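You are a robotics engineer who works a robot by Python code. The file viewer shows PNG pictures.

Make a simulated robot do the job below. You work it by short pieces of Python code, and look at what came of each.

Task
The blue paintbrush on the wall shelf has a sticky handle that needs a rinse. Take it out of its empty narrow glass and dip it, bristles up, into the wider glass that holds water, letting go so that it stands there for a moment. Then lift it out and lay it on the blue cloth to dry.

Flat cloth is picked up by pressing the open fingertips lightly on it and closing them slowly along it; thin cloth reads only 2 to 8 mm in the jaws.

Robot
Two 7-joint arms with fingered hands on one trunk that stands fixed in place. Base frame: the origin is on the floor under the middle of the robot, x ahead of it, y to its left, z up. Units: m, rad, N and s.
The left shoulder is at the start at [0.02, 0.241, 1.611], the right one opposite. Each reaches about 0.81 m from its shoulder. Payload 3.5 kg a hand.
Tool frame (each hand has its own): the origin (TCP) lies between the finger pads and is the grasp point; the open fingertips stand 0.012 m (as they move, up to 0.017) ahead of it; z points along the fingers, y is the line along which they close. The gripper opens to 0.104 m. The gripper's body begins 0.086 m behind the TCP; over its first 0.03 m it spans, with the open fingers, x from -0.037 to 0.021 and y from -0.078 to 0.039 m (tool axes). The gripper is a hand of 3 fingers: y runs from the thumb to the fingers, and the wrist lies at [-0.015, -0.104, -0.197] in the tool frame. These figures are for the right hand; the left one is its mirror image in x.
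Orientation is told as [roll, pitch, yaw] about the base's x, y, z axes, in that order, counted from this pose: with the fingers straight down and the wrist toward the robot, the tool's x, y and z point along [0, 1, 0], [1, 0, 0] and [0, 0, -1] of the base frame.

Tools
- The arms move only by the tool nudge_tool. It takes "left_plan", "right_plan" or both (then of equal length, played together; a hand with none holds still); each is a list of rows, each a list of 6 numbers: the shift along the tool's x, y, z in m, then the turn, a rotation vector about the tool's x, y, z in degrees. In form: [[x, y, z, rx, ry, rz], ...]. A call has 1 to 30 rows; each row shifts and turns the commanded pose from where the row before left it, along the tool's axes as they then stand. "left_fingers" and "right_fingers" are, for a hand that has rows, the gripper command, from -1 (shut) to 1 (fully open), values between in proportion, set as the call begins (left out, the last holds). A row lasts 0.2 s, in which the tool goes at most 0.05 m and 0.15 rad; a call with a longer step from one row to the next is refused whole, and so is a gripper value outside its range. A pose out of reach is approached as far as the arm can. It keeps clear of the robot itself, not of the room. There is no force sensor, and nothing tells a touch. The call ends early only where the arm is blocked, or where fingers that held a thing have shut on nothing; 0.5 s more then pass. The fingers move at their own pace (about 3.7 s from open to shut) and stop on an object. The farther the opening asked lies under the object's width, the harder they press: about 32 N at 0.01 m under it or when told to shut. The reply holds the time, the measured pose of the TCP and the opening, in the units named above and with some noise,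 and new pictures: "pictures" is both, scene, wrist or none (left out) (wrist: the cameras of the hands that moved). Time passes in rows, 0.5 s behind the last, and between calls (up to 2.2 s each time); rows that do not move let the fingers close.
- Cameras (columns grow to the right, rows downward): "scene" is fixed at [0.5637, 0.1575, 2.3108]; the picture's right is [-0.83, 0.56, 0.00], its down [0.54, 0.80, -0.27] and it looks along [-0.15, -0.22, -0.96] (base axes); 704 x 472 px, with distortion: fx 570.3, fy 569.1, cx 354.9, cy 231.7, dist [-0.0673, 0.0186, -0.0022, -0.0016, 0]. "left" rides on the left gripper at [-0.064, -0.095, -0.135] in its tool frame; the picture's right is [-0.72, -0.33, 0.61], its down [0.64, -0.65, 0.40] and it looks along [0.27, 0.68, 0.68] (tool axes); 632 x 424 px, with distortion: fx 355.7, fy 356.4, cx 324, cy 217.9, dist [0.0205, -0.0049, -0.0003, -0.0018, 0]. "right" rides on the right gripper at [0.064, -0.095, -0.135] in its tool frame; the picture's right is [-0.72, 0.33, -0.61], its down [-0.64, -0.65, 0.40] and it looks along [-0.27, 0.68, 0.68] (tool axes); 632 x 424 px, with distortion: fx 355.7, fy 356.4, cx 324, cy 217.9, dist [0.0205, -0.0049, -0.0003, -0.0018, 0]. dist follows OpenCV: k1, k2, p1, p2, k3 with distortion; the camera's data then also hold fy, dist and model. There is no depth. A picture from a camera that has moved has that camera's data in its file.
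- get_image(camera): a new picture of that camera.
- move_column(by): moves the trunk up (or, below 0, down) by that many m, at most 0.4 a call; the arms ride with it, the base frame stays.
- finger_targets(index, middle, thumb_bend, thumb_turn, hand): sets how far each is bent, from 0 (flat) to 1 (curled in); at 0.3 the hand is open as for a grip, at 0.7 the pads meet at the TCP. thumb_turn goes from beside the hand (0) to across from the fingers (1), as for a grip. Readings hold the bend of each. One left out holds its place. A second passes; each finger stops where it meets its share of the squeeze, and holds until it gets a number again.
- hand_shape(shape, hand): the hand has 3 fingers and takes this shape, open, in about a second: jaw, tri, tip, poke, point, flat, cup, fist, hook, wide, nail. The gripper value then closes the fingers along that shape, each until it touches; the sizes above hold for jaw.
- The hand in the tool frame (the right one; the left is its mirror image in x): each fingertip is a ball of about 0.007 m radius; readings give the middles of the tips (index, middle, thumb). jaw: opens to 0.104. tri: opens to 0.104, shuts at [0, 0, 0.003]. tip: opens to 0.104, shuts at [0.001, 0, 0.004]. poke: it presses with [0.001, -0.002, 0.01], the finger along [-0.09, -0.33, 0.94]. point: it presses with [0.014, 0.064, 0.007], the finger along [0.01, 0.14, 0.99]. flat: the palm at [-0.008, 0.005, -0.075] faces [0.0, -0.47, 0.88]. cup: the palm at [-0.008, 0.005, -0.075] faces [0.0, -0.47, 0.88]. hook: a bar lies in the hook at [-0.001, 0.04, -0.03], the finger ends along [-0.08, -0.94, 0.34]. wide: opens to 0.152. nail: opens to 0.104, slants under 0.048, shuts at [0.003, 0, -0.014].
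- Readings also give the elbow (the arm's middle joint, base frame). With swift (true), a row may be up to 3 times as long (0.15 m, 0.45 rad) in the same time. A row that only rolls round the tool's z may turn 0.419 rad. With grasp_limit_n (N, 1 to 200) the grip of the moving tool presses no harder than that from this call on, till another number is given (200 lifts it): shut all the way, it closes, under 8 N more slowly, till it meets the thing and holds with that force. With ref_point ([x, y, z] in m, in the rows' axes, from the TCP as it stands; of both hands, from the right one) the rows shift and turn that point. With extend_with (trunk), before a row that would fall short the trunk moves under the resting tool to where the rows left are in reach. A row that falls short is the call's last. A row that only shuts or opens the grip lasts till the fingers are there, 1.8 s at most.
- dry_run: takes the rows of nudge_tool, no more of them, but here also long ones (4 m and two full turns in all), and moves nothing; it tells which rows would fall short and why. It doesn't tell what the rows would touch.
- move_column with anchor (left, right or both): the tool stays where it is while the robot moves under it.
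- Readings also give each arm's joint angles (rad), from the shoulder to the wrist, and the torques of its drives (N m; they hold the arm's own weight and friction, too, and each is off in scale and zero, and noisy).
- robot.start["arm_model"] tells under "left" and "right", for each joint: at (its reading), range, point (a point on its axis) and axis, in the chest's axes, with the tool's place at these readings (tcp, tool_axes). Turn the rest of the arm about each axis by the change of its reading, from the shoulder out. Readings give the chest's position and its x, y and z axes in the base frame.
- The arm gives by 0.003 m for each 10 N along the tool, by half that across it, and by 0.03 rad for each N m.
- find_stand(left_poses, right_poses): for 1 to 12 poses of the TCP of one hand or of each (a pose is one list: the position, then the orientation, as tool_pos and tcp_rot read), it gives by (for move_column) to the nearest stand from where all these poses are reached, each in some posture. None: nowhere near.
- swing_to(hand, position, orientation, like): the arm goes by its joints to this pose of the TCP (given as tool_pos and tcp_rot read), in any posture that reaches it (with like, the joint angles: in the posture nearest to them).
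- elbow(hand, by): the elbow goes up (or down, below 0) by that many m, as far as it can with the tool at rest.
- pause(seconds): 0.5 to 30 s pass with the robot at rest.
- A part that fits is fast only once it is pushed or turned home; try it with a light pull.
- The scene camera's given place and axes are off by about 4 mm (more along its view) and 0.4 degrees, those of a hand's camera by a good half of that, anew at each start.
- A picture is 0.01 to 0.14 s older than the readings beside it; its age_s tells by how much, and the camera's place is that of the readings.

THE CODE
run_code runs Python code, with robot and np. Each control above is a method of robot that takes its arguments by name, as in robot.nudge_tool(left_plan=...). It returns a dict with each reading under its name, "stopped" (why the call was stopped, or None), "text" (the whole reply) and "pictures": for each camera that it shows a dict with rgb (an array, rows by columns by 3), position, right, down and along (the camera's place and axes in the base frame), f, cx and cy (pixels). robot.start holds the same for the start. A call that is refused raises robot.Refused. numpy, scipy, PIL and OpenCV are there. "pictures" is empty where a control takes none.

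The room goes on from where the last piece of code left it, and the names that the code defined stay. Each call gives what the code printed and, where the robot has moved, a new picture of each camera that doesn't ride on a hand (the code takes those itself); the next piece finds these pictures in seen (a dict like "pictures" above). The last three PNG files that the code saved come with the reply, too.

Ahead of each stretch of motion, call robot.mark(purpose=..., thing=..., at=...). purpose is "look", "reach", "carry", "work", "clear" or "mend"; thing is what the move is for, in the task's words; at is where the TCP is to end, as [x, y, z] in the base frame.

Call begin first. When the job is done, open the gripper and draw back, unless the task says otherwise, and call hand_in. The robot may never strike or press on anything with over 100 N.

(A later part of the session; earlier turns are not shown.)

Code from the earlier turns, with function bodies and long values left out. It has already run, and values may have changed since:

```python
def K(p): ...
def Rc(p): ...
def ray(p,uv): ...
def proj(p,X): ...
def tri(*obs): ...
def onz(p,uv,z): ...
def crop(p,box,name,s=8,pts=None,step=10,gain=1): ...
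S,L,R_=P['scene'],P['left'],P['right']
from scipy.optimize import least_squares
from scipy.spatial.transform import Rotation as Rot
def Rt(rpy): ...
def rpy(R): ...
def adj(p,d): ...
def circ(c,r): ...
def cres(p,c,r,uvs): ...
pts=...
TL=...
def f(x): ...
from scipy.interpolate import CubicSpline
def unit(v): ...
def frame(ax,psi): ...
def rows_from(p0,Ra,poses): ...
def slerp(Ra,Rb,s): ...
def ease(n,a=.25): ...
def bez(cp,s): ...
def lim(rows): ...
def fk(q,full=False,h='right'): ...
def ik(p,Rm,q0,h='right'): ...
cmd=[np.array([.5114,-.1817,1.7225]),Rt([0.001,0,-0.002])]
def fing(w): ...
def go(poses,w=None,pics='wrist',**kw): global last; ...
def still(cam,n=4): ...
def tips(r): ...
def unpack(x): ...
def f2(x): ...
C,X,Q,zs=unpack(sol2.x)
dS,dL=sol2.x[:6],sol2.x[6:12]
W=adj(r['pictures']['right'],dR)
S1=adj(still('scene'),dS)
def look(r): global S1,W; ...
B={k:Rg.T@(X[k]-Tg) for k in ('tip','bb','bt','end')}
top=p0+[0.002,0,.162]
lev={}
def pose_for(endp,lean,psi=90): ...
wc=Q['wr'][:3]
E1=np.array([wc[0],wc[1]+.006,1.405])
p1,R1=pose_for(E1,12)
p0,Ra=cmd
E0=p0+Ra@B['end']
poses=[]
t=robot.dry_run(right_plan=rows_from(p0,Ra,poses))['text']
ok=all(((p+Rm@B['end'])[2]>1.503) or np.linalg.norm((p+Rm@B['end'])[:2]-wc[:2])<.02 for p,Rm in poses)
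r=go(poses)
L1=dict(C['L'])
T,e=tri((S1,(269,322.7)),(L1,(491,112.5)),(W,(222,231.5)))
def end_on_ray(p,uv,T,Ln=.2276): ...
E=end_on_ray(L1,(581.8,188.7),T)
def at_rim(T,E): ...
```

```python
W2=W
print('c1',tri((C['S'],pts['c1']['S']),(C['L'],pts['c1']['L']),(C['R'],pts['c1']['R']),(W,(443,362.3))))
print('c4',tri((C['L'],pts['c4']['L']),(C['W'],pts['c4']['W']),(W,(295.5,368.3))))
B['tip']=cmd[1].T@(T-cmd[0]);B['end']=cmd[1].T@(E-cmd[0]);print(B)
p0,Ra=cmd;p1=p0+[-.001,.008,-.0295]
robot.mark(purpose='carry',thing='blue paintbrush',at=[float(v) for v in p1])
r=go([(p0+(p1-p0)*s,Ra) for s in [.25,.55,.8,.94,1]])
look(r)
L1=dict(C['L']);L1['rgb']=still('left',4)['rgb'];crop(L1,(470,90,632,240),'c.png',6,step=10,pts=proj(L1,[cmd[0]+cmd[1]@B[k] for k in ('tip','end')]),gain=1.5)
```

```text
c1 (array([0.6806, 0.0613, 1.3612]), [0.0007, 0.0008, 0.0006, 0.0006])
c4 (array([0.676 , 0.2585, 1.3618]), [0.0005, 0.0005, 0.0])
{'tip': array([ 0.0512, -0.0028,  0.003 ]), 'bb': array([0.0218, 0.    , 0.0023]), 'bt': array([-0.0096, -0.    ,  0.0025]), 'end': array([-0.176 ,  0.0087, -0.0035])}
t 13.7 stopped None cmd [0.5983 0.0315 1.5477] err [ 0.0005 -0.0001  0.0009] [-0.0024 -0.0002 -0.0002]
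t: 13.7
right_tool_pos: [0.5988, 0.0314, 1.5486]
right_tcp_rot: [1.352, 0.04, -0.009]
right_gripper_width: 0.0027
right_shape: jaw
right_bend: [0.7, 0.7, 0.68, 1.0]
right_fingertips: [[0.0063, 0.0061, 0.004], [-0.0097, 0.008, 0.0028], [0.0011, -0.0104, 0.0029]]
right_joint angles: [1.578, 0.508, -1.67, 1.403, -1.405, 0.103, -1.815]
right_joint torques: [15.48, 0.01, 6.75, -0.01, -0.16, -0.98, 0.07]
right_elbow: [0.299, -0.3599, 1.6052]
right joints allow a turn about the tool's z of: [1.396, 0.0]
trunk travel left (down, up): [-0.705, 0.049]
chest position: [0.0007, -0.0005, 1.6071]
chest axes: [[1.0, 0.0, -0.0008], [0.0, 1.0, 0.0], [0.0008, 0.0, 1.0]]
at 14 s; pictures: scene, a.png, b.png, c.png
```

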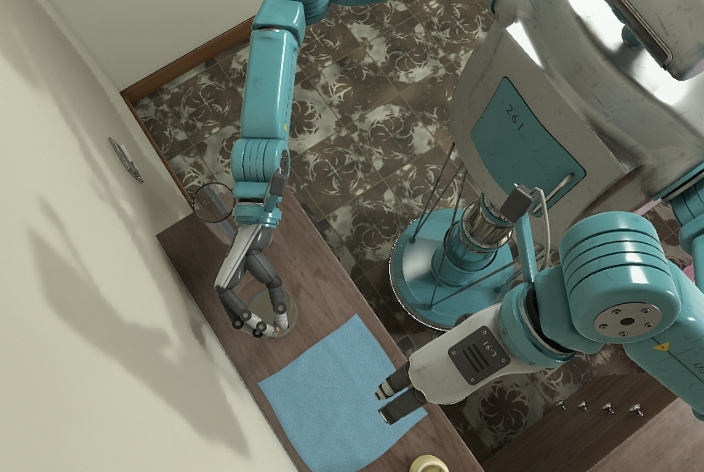

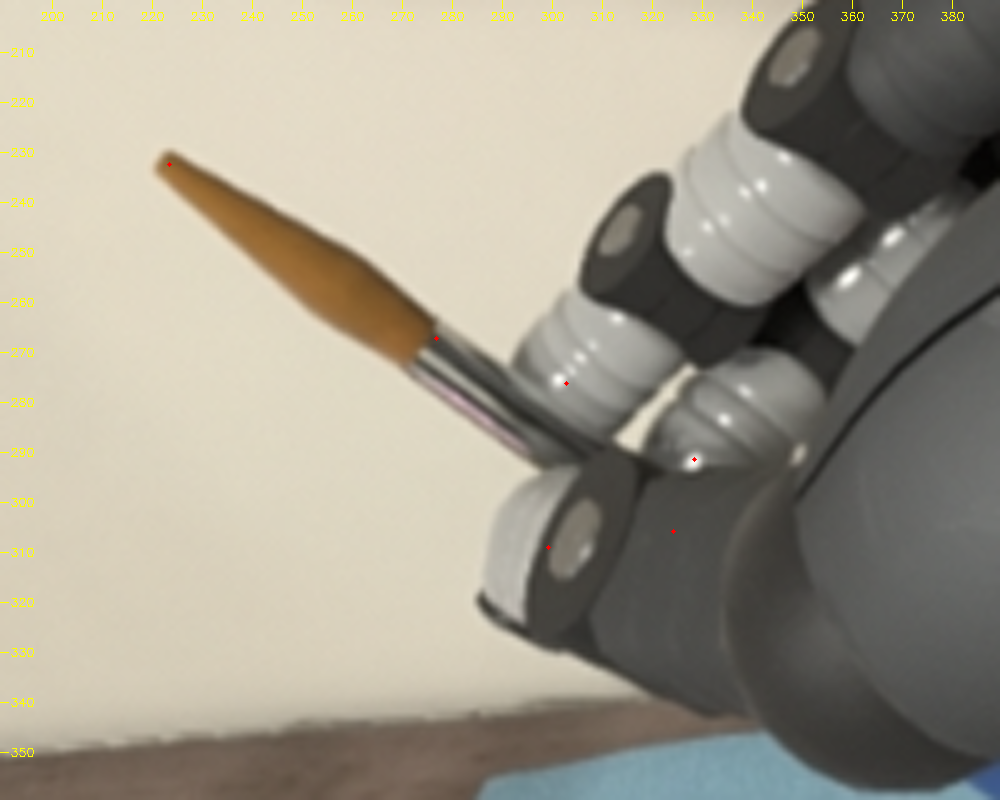

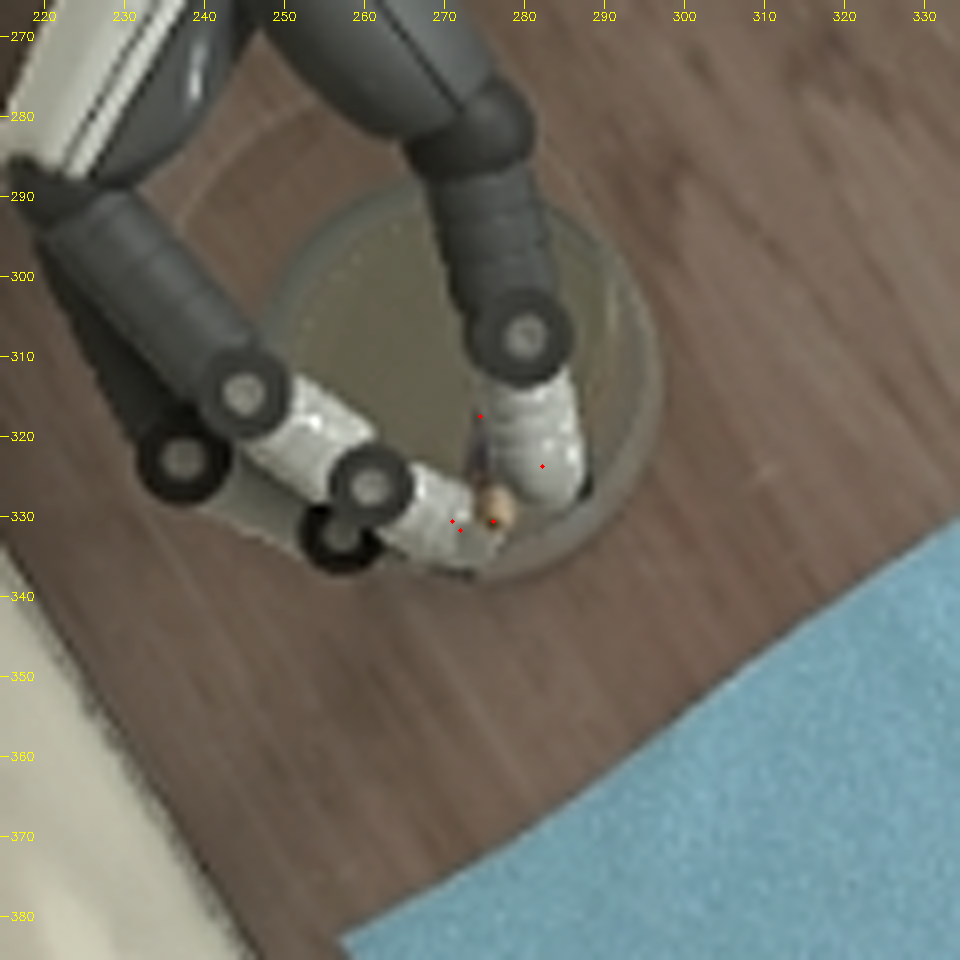

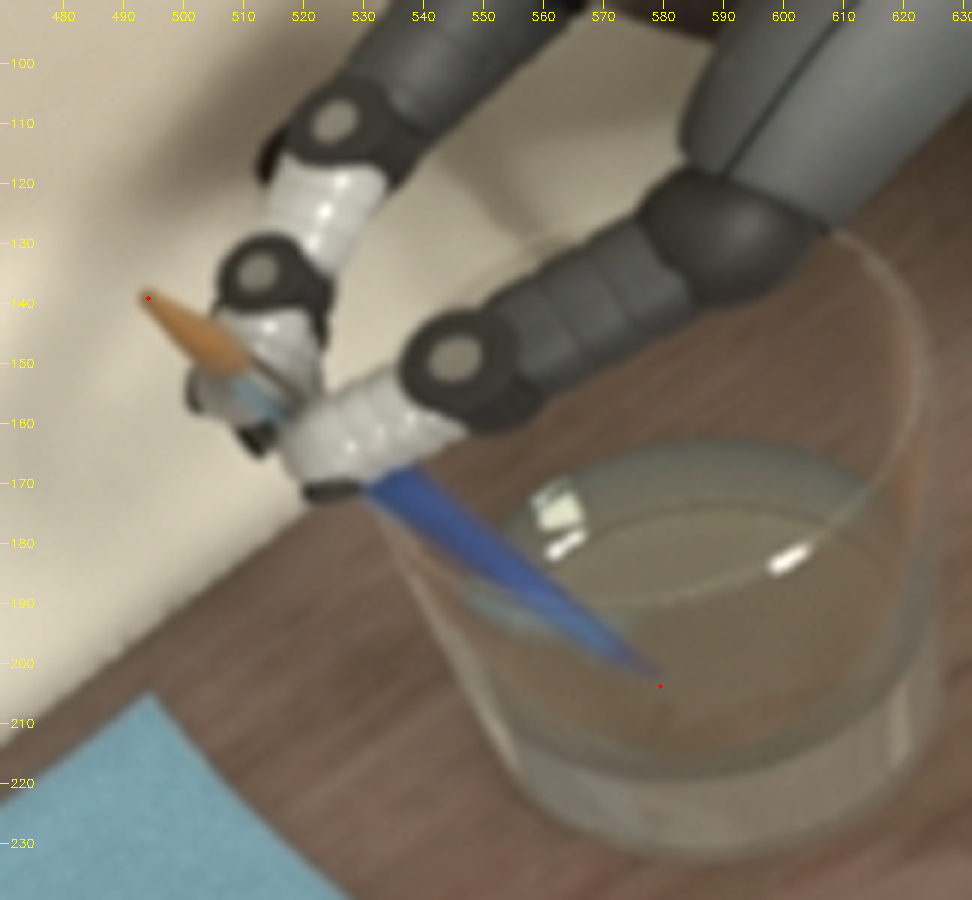

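```python
p0,Ra=cmd;p1=p0+[0,0,-.002]
robot.mark(purpose='clear',thing='blue paintbrush',at=[float(v) for v in p1])
r=go([(p1,Ra),(p1,Ra)],.06)
Wa=r['pictures']['right']
r=robot.pause(seconds=2.5);print(r['t'],r['right_gripper_width'])
look(r)
crop(W,(130,180,632,424),'a.png',3,step=20)
L1=dict(C['L']);L1['rgb']=still('left',4)['rgb'];crop(L1,(450,90,632,240),'c.png',6,step=10,pts=proj(L1,[cmd[0]+cmd[1]@B[k] for k in ('tip','end')]),gain=1.5)
```

```text
t 14.6 stopped None cmd [0.5983 0.0315 1.5457] err [-0.     -0.0003  0.0003] [-0.0024 -0.0002 -0.0002]
t: 14.6
right_tool_pos: [0.5983, 0.0312, 1.546]
right_tcp_rot: [1.352, 0.04, -0.009]
right_gripper_width: 0.0072
right_shape: jaw
right_bend: [0.67, 0.67, 0.66, 1.0]
right_fingertips: [[0.0067, 0.0102, 0.0047], [-0.0097, 0.0117, 0.0041], [-0.0002, -0.0139, 0.0025]]
right_joint angles: [1.567, 0.506, -1.662, 1.401, -1.401, 0.106, -1.827]
right_joint torques: [15.79, 0.75, 7.23, -0.23, -0.15, -0.91, 0.08]
right_elbow: [0.2963, -0.3652, 1.6006]
right joints allow a turn about the tool's z of: [1.396, 0.0]
trunk travel left (down, up): [-0.705, 0.049]
chest position: [0.0005, -0.0005, 1.6071]
chest axes: [[1.0, 0.0, -0.0007], [0.0, 1.0, 0.0], [0.0007, 0.0, 1.0]]
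17.1 0.0585
at 17 s; pictures: scene, b.png, a.png, c.png
```

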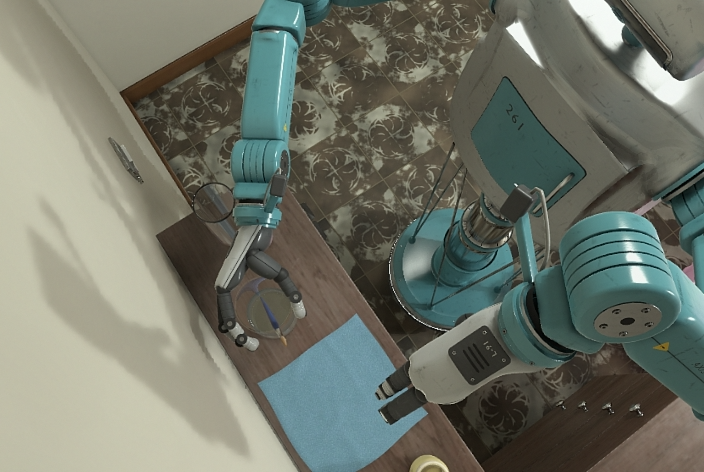

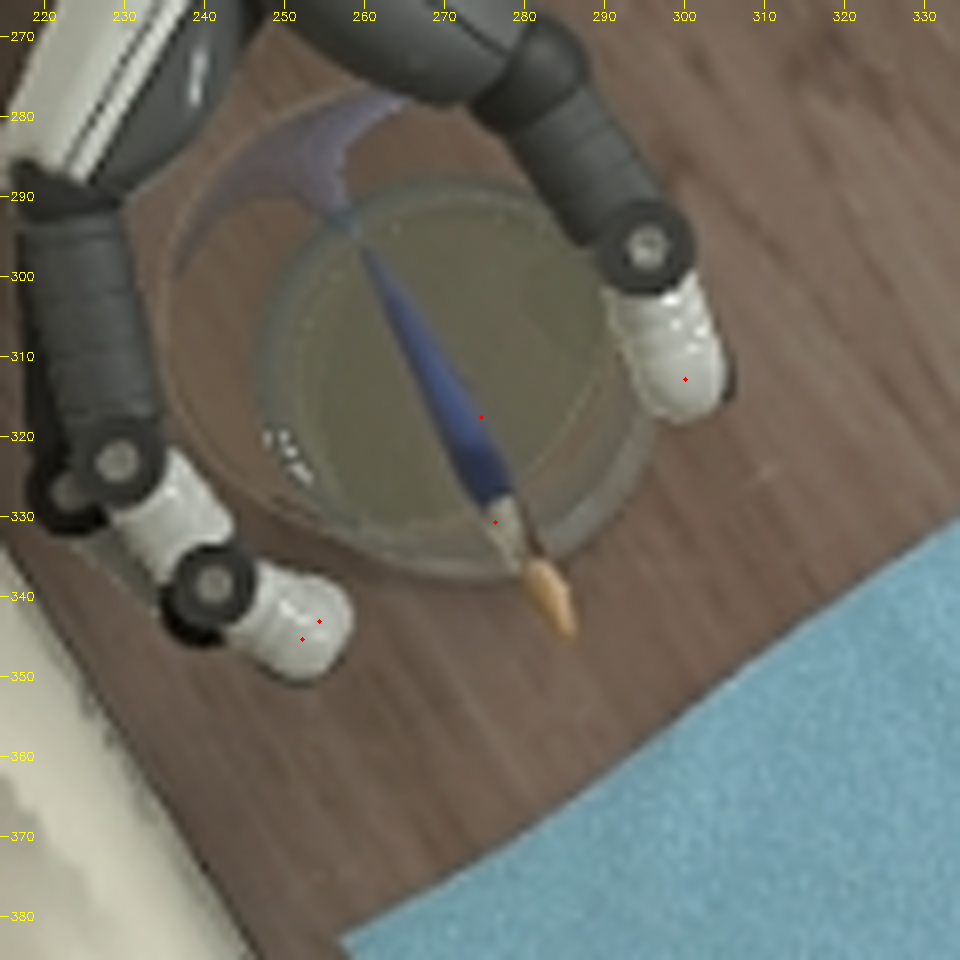

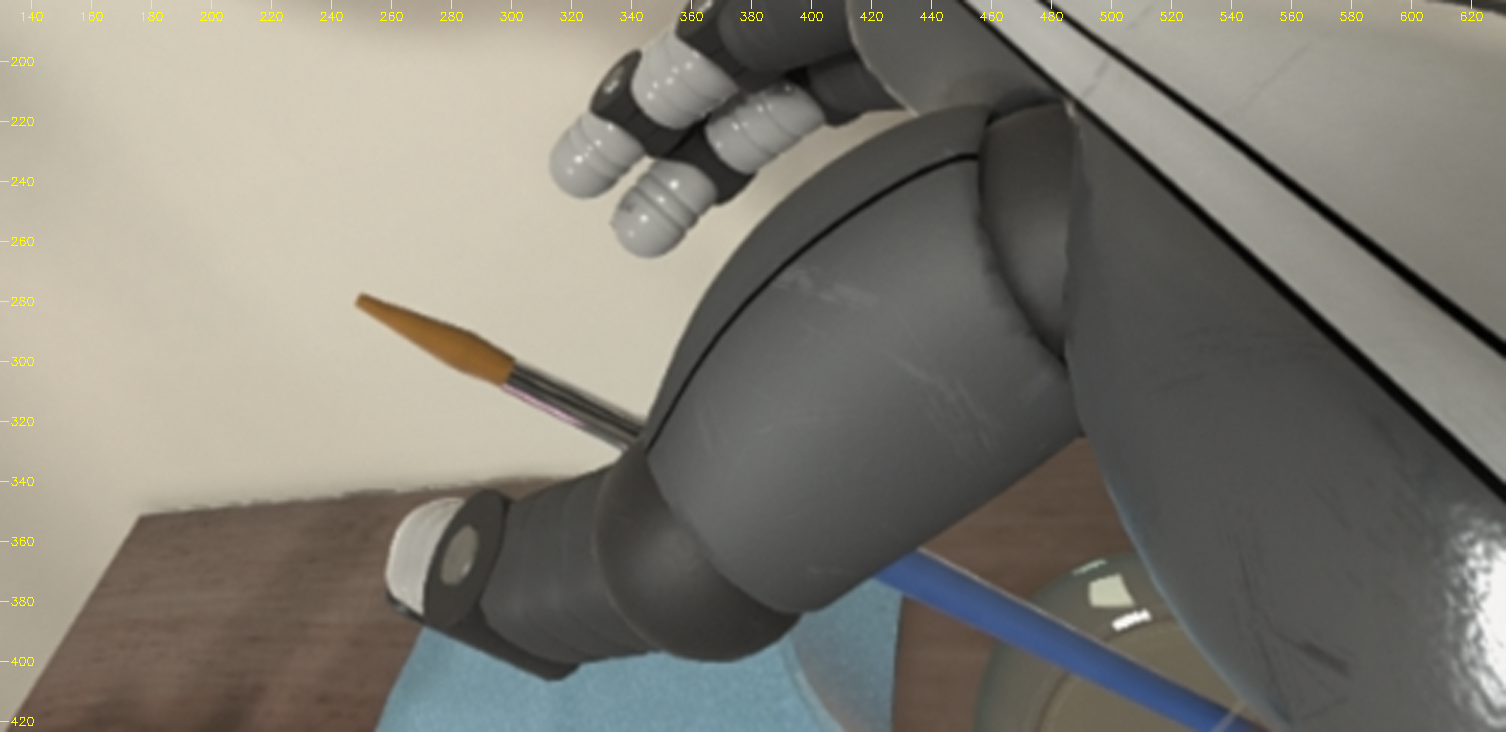

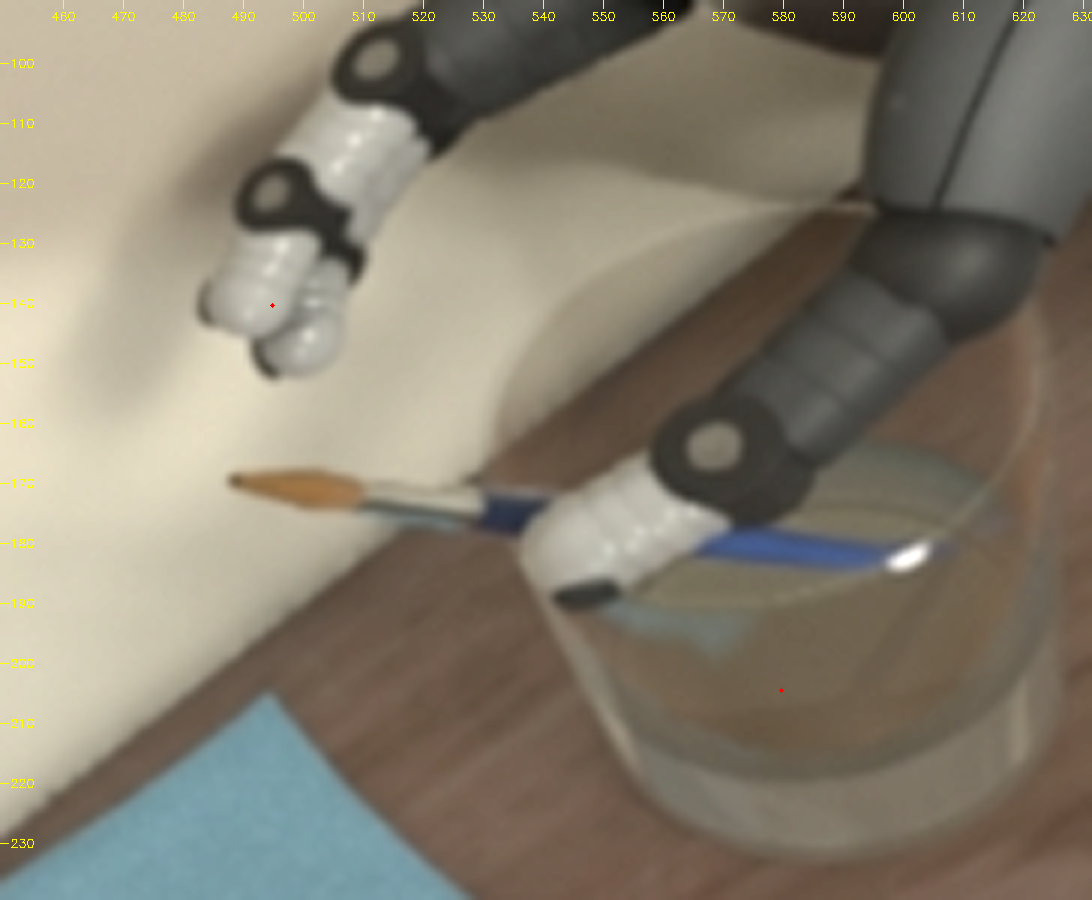

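```python
T,e=tri((S1,(285.7,345)),(L1,(488,169.7)),(W,(249,279.5)));print('tip',T,e)
BB,e=tri((S1,(282,336.3)),(L1,(509,172)),(W,(299.5,304)));print('bb',BB,e)
BT,e=tri((S1,(276.8,327.5)),(L1,(529.5,174.3)));print('bt',BT,e)
obs=[(S1,(261,298.5)),(S1,(268,312)),(S1,(273.7,322)),(L1,(570,180)),(L1,(592,182.2)),(W,(440,373.8)),(W,(500,404)),(W,(530,419)),(W,(335,321.5))]
def lres(v):
    a=unit([v[0],v[1],1]);out=[]
    for p,uv in obs:
        o,d=ray(p,uv);n=unit(np.cross(d,a));out.append((T-o)@n)
    return np.array(out)
s=least_squares(lres,[0,.6]);ax2=unit([*s.x,1]);E=T-ax2*.2276
print(ax2,np.degrees(np.arccos(ax2[2])),s.fun,E,at_rim(T,E),np.linalg.norm(E[:2]-wc[:2]))
print(np.linalg.norm(T-BB),np.linalg.norm(T-BT))
G2=T-ax2*.057
Rg2=frame(ax2,90);Tg2=G2-Rg2[:,2]*.0025
p0,Ra=cmd
poses=[(p0+(Tg2-p0)*s,slerp(Ra,Rg2,s)) for s in ease(6)]
print(Tg2,robot.dry_run(right_plan=rows_from(p0,Ra,poses))['text'])
q=np.array(r['right_joint angles'])
for p,Rm in poses: q,e=ik(p,Rm,q);print(q,e)
```

```text
tip [0.5995 0.0625 1.5634] [0.0004, 0.0003, 0.0005]
bb [0.5987 0.0467 1.5388] [0.0005, 0.0006, 0.0009]
bt [0.5992 0.029  1.5092] [0.001, 0.001]
[-0.0102  0.5029  0.8643] 30.196262839860545 [-0.0001 -0.0001  0.0005  0.0004 -0.0002 -0.0002  0.0001  0.0001 -0.0005] [ 0.6018 -0.052   1.3667] (array([0.6004, 0.0165, 1.4844]), array([0.0019, 0.0332]), np.float64(0.033262808411555586)) 0.03544187336799629
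0.029257488082054767 0.06375108016766301
[0.6    0.0316 1.5154] every row is in reach
right fingertips at the last pose, as now bent (base frame): [[0.637, 0.038, 1.52], [0.636, 0.029, 1.505], [0.562, 0.034, 1.514]]
[ 1.5768  0.5024 -1.6857  1.3989 -1.4166  0.1038 -1.8185] 7.794433355360472e-06
[ 1.6241  0.4911 -1.7439  1.3953 -1.4618  0.1209 -1.7748] 2.5102638504550188e-05
[ 1.6625  0.4776 -1.789   1.3915 -1.5111  0.1456 -1.7348] 2.0909695997735064e-05
[ 1.693   0.4629 -1.8223  1.3872 -1.556   0.1773 -1.7064] 1.402343679727865e-05
[ 1.7186  0.4468 -1.8488  1.3823 -1.5936  0.213  -1.6892] 8.618908771960829e-06
[ 1.7266  0.441  -1.8571  1.3806 -1.6051  0.2251 -1.6848] 2.3400651336164425e-06
at 17 s; pictures: scene
```

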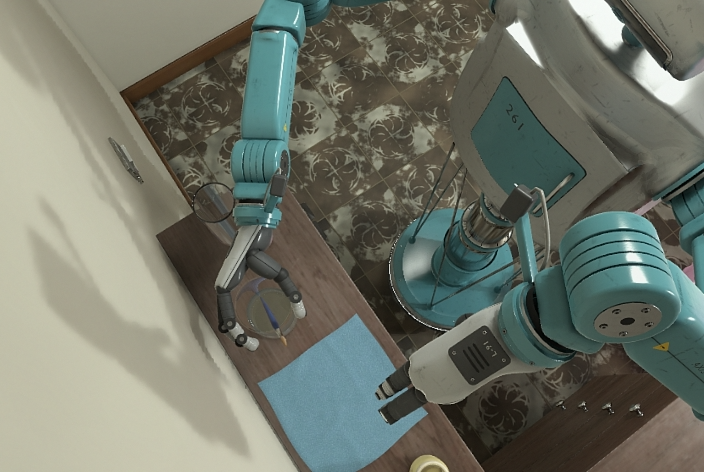

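```python
Tg2=G2-Rg2[:,2]*.0028
poses=[(p0+(Tg2-p0)*s,slerp(Ra,Rg2,s)) for s in ease(6)]
robot.mark(purpose='reach',thing='blue paintbrush',at=[float(v) for v in Tg2])
r=go(poses,.026)
B={k:Rg2.T@(v-Tg2) for k,v in dict(tip=T,bb=T-ax2*.0295,bt=T-ax2*.061,end=E).items()}
look(r)
L1=dict(C['L']);L1['rgb']=still('left',4)['rgb'];crop(L1,(450,90,632,240),'c.png',6,step=10,pts=proj(L1,[cmd[0]+cmd[1]@B[k] for k in ('tip','end')]),gain=1.5)
```

```text
t 18.7 stopped None cmd [0.6    0.0314 1.5156] err [-0.0001 -0.0017 -0.0001] [ 0.0011 -0.0022 -0.001 ]
t: 18.7
right_tool_pos: [0.5999, 0.0297, 1.5155]
right_tcp_rot: [1.045, -0.014, -0.001]
right_gripper_width: 0.0264
right_shape: jaw
right_bend: [0.6, 0.6, 0.6, 1.0]
right_fingertips: [[0.0057, 0.0201, 0.0039], [-0.0108, 0.0203, 0.0043], [-0.0001, -0.0206, 0.0028]]
right_joint angles: [1.745, 0.442, -1.876, 1.386, -1.595, 0.216, -1.679]
right_joint torques: [16.0, 0.15, 6.98, -0.73, -0.25, -0.84, 0.05]
right_elbow: [0.3023, -0.3447, 1.6465]
right joints allow a turn about the tool's z of: [1.396, 0.0]
trunk travel left (down, up): [-0.705, 0.049]
chest position: [0.0005, -0.0005, 1.6071]
chest axes: [[1.0, 0.0, -0.0007], [0.0, 1.0, 0.0], [0.0007, 0.0, 1.0]]
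at 19 s; pictures: scene, a.png, b.png, c.png
```

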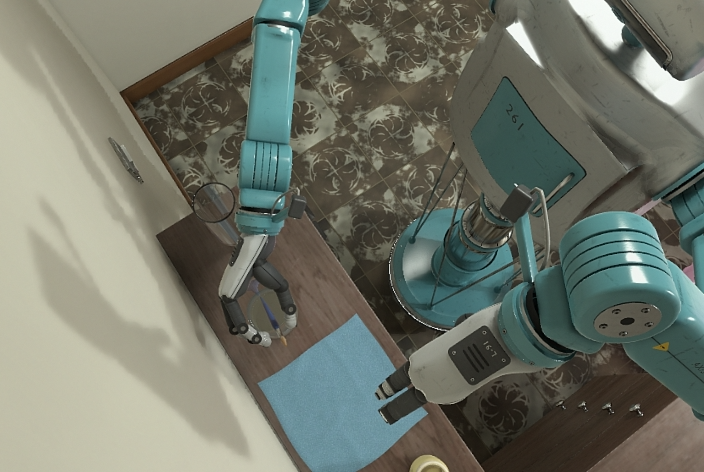

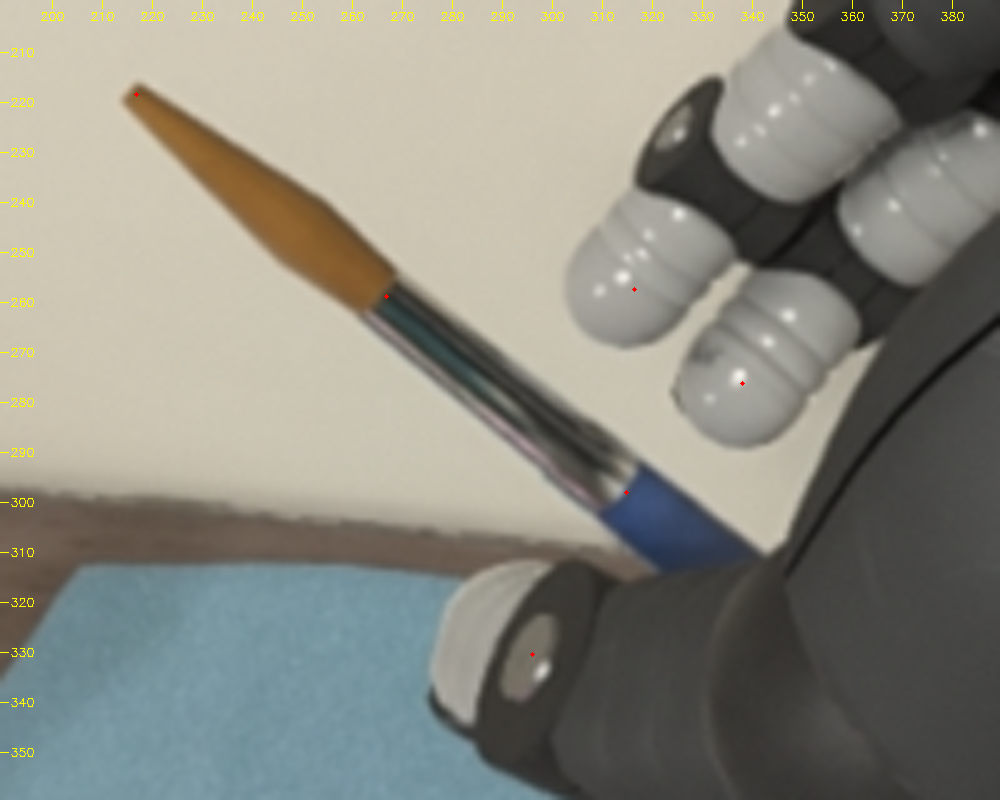

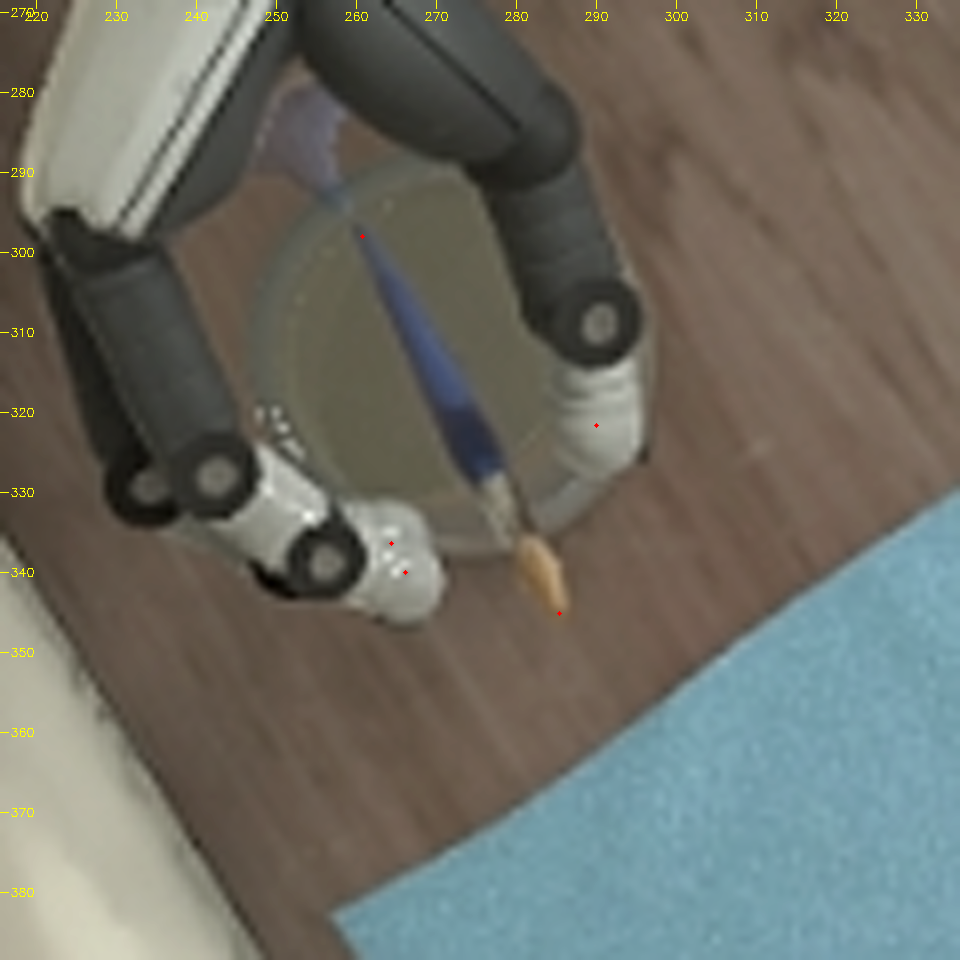

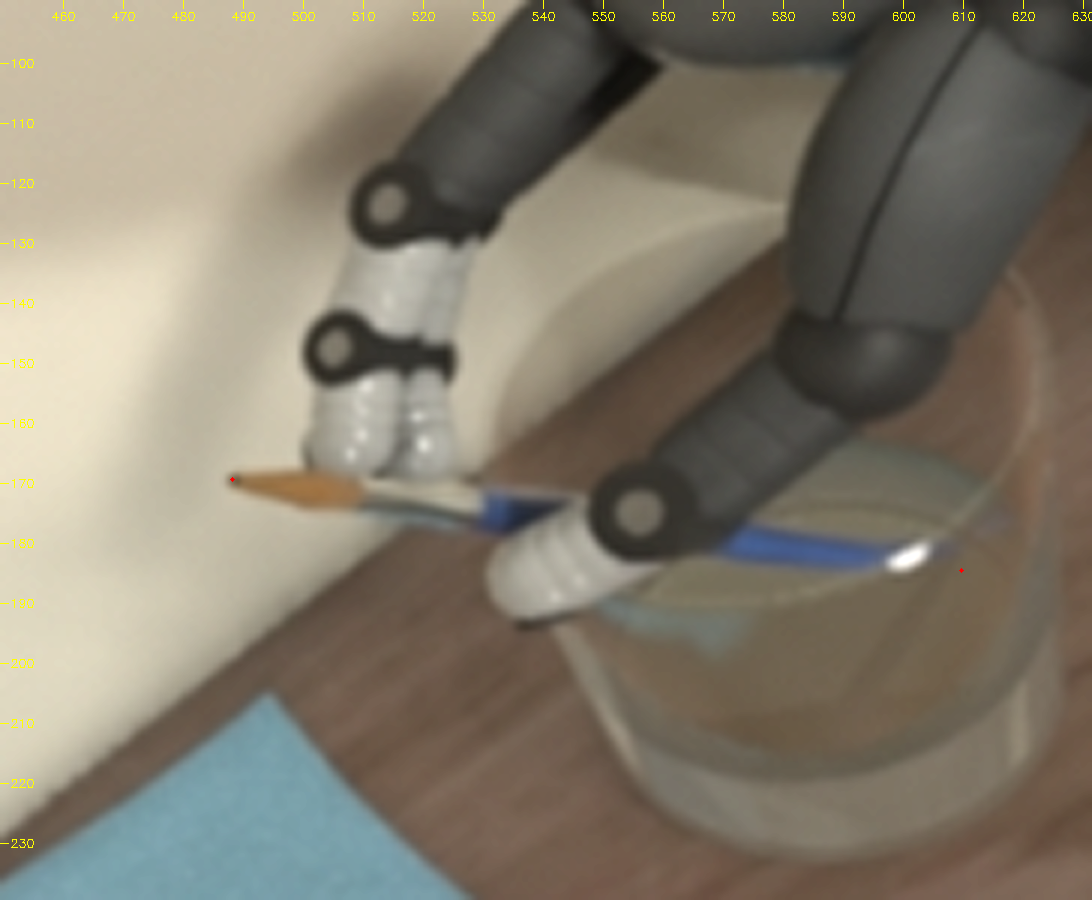

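```python
p1=cmd[0]+cmd[1][:,2]*.0013;Ra=cmd[1]
r=go([(p1,Ra)]*7,0,grasp_limit_n=7)
look(r)
L1=dict(C['L']);L1['rgb']=still('left',4)['rgb'];crop(L1,(450,90,632,240),'c.png',6,step=10,pts=proj(L1,[T,E]),gain=1.5)
```

```text
t 20.4 stopped None cmd [0.6    0.0325 1.5149] err [0.0012 0.0003 0.0012] [ 0.0011 -0.0012 -0.001 ]
t: 20.4
right_tool_pos: [0.6012, 0.0328, 1.5161]
right_tcp_rot: [1.045, -0.013, -0.001]
right_gripper_width: 0.0027
right_shape: jaw
right_bend: [0.7, 0.69, 0.68, 1.0]
right_fingertips: [[0.0056, 0.0065, 0.0037], [-0.0108, 0.0077, 0.0043], [-0.0007, -0.0098, 0.0037]]
right_joint angles: [1.747, 0.436, -1.876, 1.384, -1.602, 0.216, -1.67]
right_joint torques: [15.02, 0.46, 6.86, -1.0, -0.12, -0.69, 0.05]
right_elbow: [0.3028, -0.3435, 1.6485]
right joints allow a turn about the tool's z of: [1.396, 0.0]
trunk travel left (down, up): [-0.705, 0.049]
chest position: [0.0005, -0.0005, 1.6071]
chest axes: [[1.0, 0.0, -0.0007], [0.0, 1.0, 0.0], [0.0007, 0.0, 1.0]]
at 20 s; pictures: scene, a.png, b.png, c.png
```

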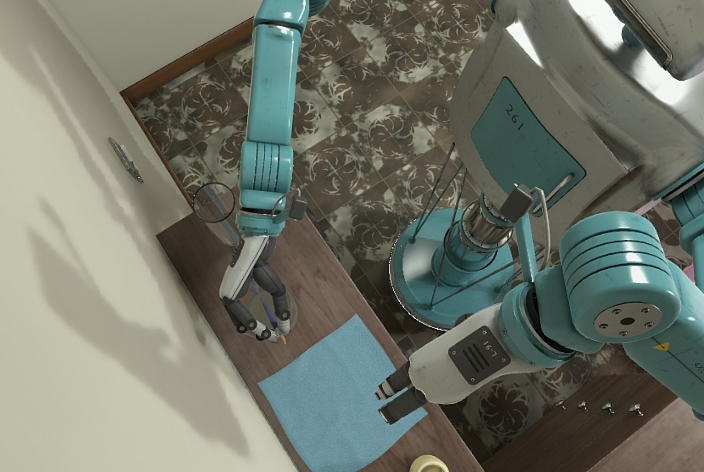

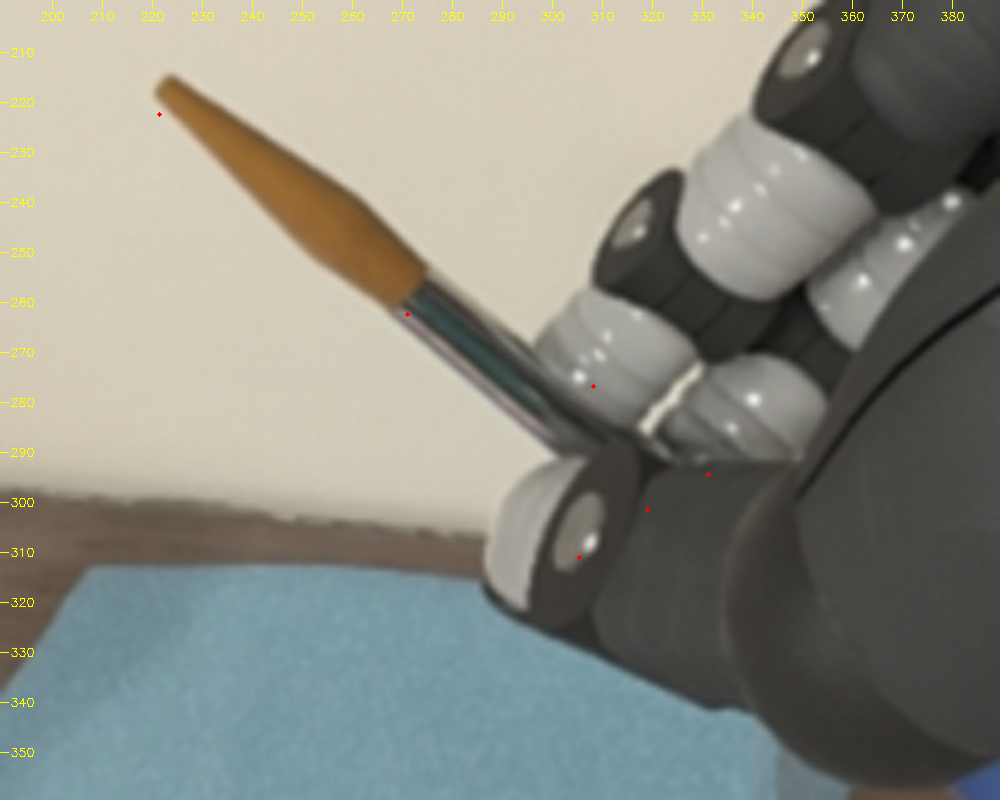

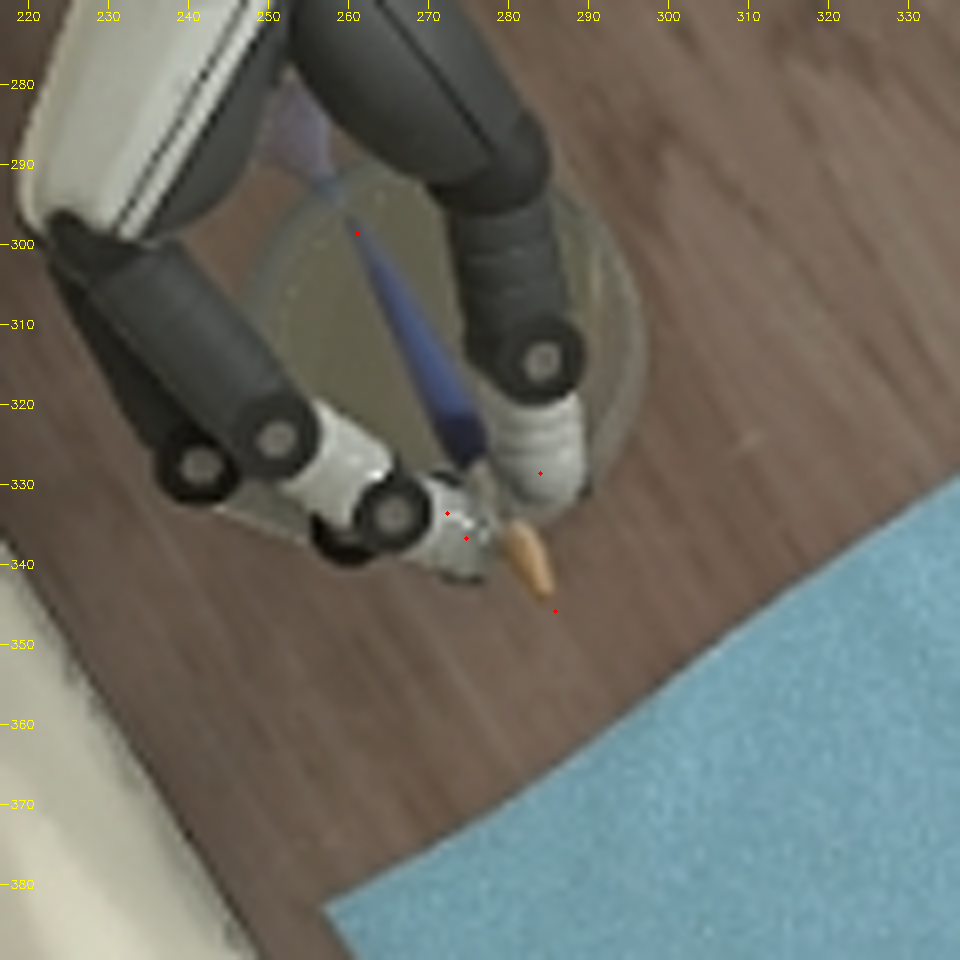

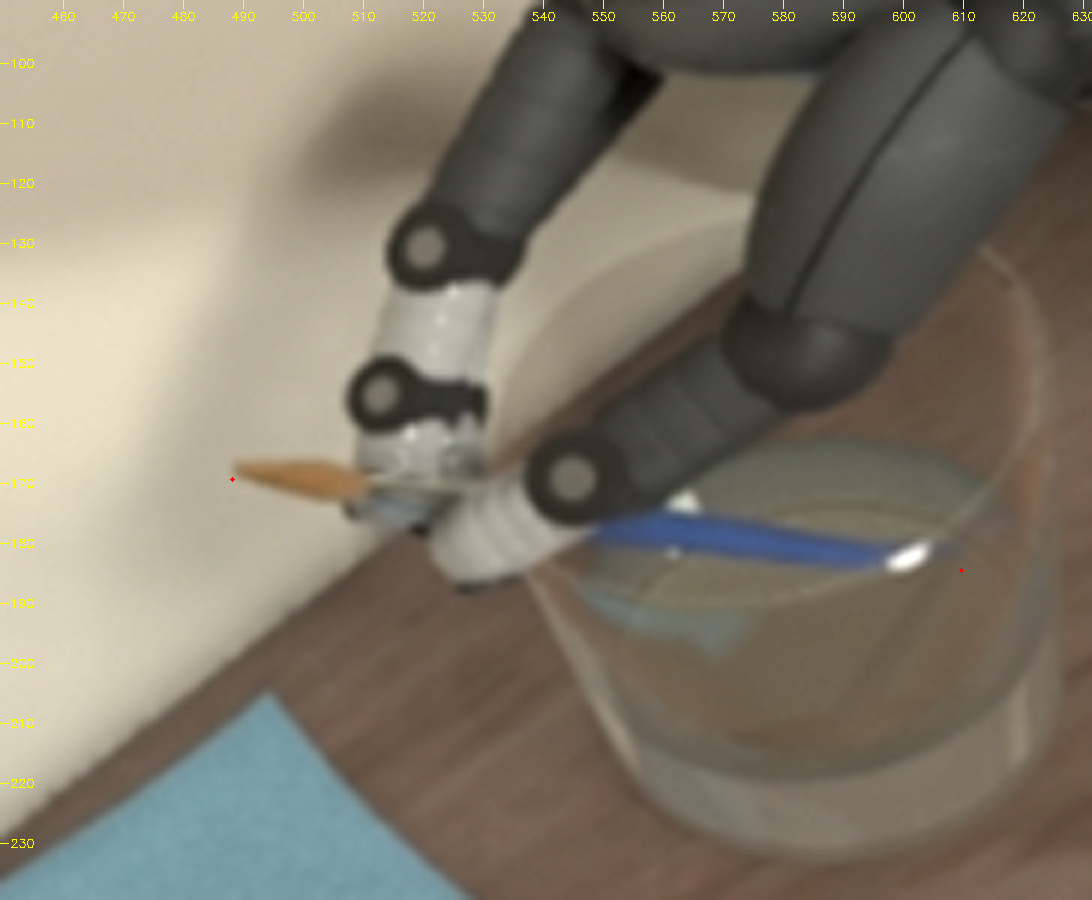

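```python
T,e=tri((S1,(284.8,343.5)),(L1,(488.5,167.8)),(W,(222,216.5)));print(T,e)
E=T-unit(T-E)*.2276
B['tip']=cmd[1].T@(T-cmd[0]);B['end']=cmd[1].T@(E-cmd[0]);print(B)
cc=np.mean([X[k] for k in('c1','c2','c3','c4')],0);dg=unit(X['c3']-X['c1']);print(cc,dg)
p0,Ra=cmd;E0=p0+Ra@B['end']
def lay(yaw,tilt,pitch,off,h):
    Rl=Rt([0,0,np.radians(yaw)])@Rot.from_rotvec([0,np.radians(pitch),0]).as_matrix()@Rot.from_rotvec([-np.radians(tilt),0,0]).as_matrix()
    p=cc+np.array([-off*.707,-off*.707,0])-Rl@((B['tip']+B['end'])/2);p[2]=cc[2]+h;return p,Rl
def carry(pl,Rl,n=24):
    El=pl+Rl@B['end']
    kp=np.array([E0,[.601,-.034,1.44,][:3],[.601,-.012,1.505],[.608,.035,1.522],[.63,.075,1.48],El])
    u=np.r_[0,np.cumsum(np.linalg.norm(np.diff(kp,axis=0),axis=1)*[1,1,1.4,2,2])];u/=u[-1]
    cs=CubicSpline(u,kp,bc_type='natural');out=[]
    for s in ease(n,.18):
        w=np.clip((s-u[1]*1.3)/(1-u[1]*1.3),0,1);w=w*w*(3-2*w)
        Rm=slerp(Ra,Rl,w);out.append((cs(s)-Rm@B['end'],Rm))
    return out
for tilt in (0,4,7,10):
    pl,Rl=lay(45,tilt,2.5,.006,.045);poses=carry(pl,Rl)
    rows=rows_from(p0,Ra,poses+[(pl-[0,0,.034],Rl),(pl+[-.02,-.03,.06],Rl)])
    print(tilt,pl,Rl[:,0],lim(rows[:-2]),robot.dry_run(right_plan=rows)['text'].split('\n')[0])
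pl,Rl=lay(45,7,2.5,.006,.045);poses=carry(pl,Rl)
q=np.array(r['right_joint angles'])
for p,Rm in poses:
    q,e=ik(p,Rm,q);js=fk(q,True)[2];en=p+Rm@B['end'];cam=p+Rm@[.064,-.095,-.135]
    seg=np.array([en+(p-en)*s for s in np.linspace(0,1,40)]);rim=circ(wc,.041)
    print(p,en,'rim',np.linalg.norm(seg[:,None]-rim,axis=2).min().round(3),'left',min(np.linalg.norm(a-b) for a in(cam,js[5],js[6]) for b in list(TL)+[L['position']]).round(3),q.round(2))
```

```text
[0.599  0.061  1.5662] [0.0005, 0.0006, 0.0003]
{'tip': array([ 0.0587, -0.0004, -0.0012]), 'bb': array([ 0.0275, -0.    ,  0.0028]), 'bt': array([-0.004 ,  0.    ,  0.0028]), 'end': array([-0.1689, -0.    ,  0.0015])}
[0.5801 0.1579 1.3624] [-0.7184  0.6957 -0.0001]
0 [0.5371 0.1928 1.4074] [-0.7064  0.7064  0.0436] (np.float64(0.027867887731232582), np.float64(0.11665118909314139)) every row is in reach
4 [0.5371 0.1928 1.4074] [-0.7064  0.7064  0.0436] (np.float64(0.02786982854835595), np.float64(0.11452554242175528)) every row is in reach
7 [0.5371 0.1928 1.4074] [-0.7064  0.7064  0.0436] (np.float64(0.0278707995321765), np.float64(0.11312430505907581)) every row is in reach
10 [0.5371 0.1928 1.4074] [-0.7064  0.7064  0.0436] (np.float64(0.02787135214339218), np.float64(0.1118955356079602)) every row is in reach
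[0.6    0.0332 1.5177] [ 0.6018 -0.0505  1.371 ] rim 0.009 left 0.25 [ 1.74  0.43 -1.87  1.38 -1.59  0.22 -1.68]
[0.6    0.0353 1.5261] [ 0.6017 -0.0483  1.3794] rim 0.011 left 0.245 [ 1.75  0.43 -1.87  1.38 -1.58  0.23 -1.69]
[0.5998 0.0388 1.5402] [ 0.6016 -0.0448  1.3935] rim 0.015 left 0.237 [ 1.77  0.42 -1.85  1.37 -1.55  0.26 -1.7 ]
[0.5996 0.0437 1.5604] [ 0.6014 -0.0399  1.4137] rim 0.021 left 0.226 [ 1.8   0.41 -1.82  1.36 -1.51  0.3  -1.72]
[0.5993 0.0496 1.5865] [ 0.601  -0.0341  1.4397] rim 0.029 left 0.215 [ 1.83  0.4  -1.79  1.34 -1.47  0.36 -1.75]
[0.5988 0.0557 1.6137] [ 0.6006 -0.028   1.467 ] rim 0.034 left 0.207 [ 1.86  0.37 -1.75  1.31 -1.42  0.41 -1.78]
[0.597  0.0657 1.6375] [ 0.6005 -0.0198  1.4918] rim 0.038 left 0.198 [ 1.89  0.34 -1.72  1.26 -1.38  0.47 -1.81]
[0.5936 0.0827 1.6529] [ 0.6014 -0.0072  1.5101] rim 0.04 left 0.183 [ 1.91  0.28 -1.69  1.2  -1.35  0.52 -1.86]
[0.5891 0.106  1.658 ] [0.6035 0.0099 1.5197] rim 0.038 left 0.161 [ 1.92  0.21 -1.67  1.13 -1.34  0.56 -1.92]
[0.5836 0.1314 1.6542] [0.6065 0.0282 1.5224] rim 0.038 left 0.136 [ 1.92  0.12 -1.66  1.06 -1.33  0.6  -1.99]
[0.5773 0.1546 1.6433] [0.6103 0.0439 1.5201] rim 0.041 left 0.114 [ 1.91  0.04 -1.66  0.98 -1.33  0.63 -2.08]
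[0.5705 0.1735 1.6269] [0.6147 0.0558 1.5141] rim 0.045 left 0.094 [ 1.9  -0.03 -1.66  0.93 -1.33  0.66 -2.18]
[0.5634 0.188  1.606 ] [0.6194 0.0644 1.5053] rim 0.048 left 0.072 [ 1.88 -0.08 -1.66  0.89 -1.34  0.68 -2.27]
[0.5564 0.1982 1.5818] [0.6242 0.0704 1.4945] rim 0.051 left 0.062 [ 1.86 -0.13 -1.68  0.86 -1.35  0.69 -2.35]
[0.5498 0.2044 1.5558] [0.629  0.0744 1.4826] rim 0.055 left 0.068 [ 1.84 -0.16 -1.7   0.85 -1.37  0.7  -2.43]
[0.5439 0.2073 1.5294] [0.6336 0.0768 1.4704] rim 0.061 left 0.087 [ 1.82 -0.19 -1.73  0.85 -1.4   0.7  -2.49]
[0.5391 0.2074 1.5035] [0.6379 0.078  1.4582] rim 0.067 left 0.111 [ 1.8  -0.21 -1.77  0.86 -1.42  0.7  -2.55]
[0.5357 0.2053 1.479 ] [0.642  0.0783 1.4459] rim 0.074 left 0.135 [ 1.78 -0.22 -1.8   0.87 -1.45  0.69 -2.59]
[0.5337 0.202  1.4564] [0.6459 0.0777 1.4336] rim 0.082 left 0.151 [ 1.76 -0.23 -1.83  0.88 -1.48  0.68 -2.63]
[0.5334 0.1982 1.4363] [0.6497 0.0766 1.4213] rim 0.091 left 0.162 [ 1.73 -0.24 -1.86  0.89 -1.5   0.67 -2.65]
[0.5343 0.1954 1.4222] [0.6527 0.0754 1.4114] rim 0.098 left 0.172 [ 1.71 -0.24 -1.88  0.88 -1.52  0.66 -2.67]
[0.5356 0.1937 1.4135] [0.6548 0.0744 1.4042] rim 0.104 left 0.179 [ 1.7  -0.24 -1.89  0.87 -1.52  0.65 -2.69]
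[0.5367 0.193  1.4088] [0.6561 0.0738 1.4   ] rim 0.107 left 0.184 [ 1.69 -0.25 -1.89  0.87 -1.52  0.64 -2.69]
[0.5371 0.1928 1.4074] [0.6565 0.0736 1.3985] rim 0.109 left 0.185 [ 1.68 -0.25 -1.89  0.86 -1.52  0.64 -2.69]
at 20 s; pictures: scene
```

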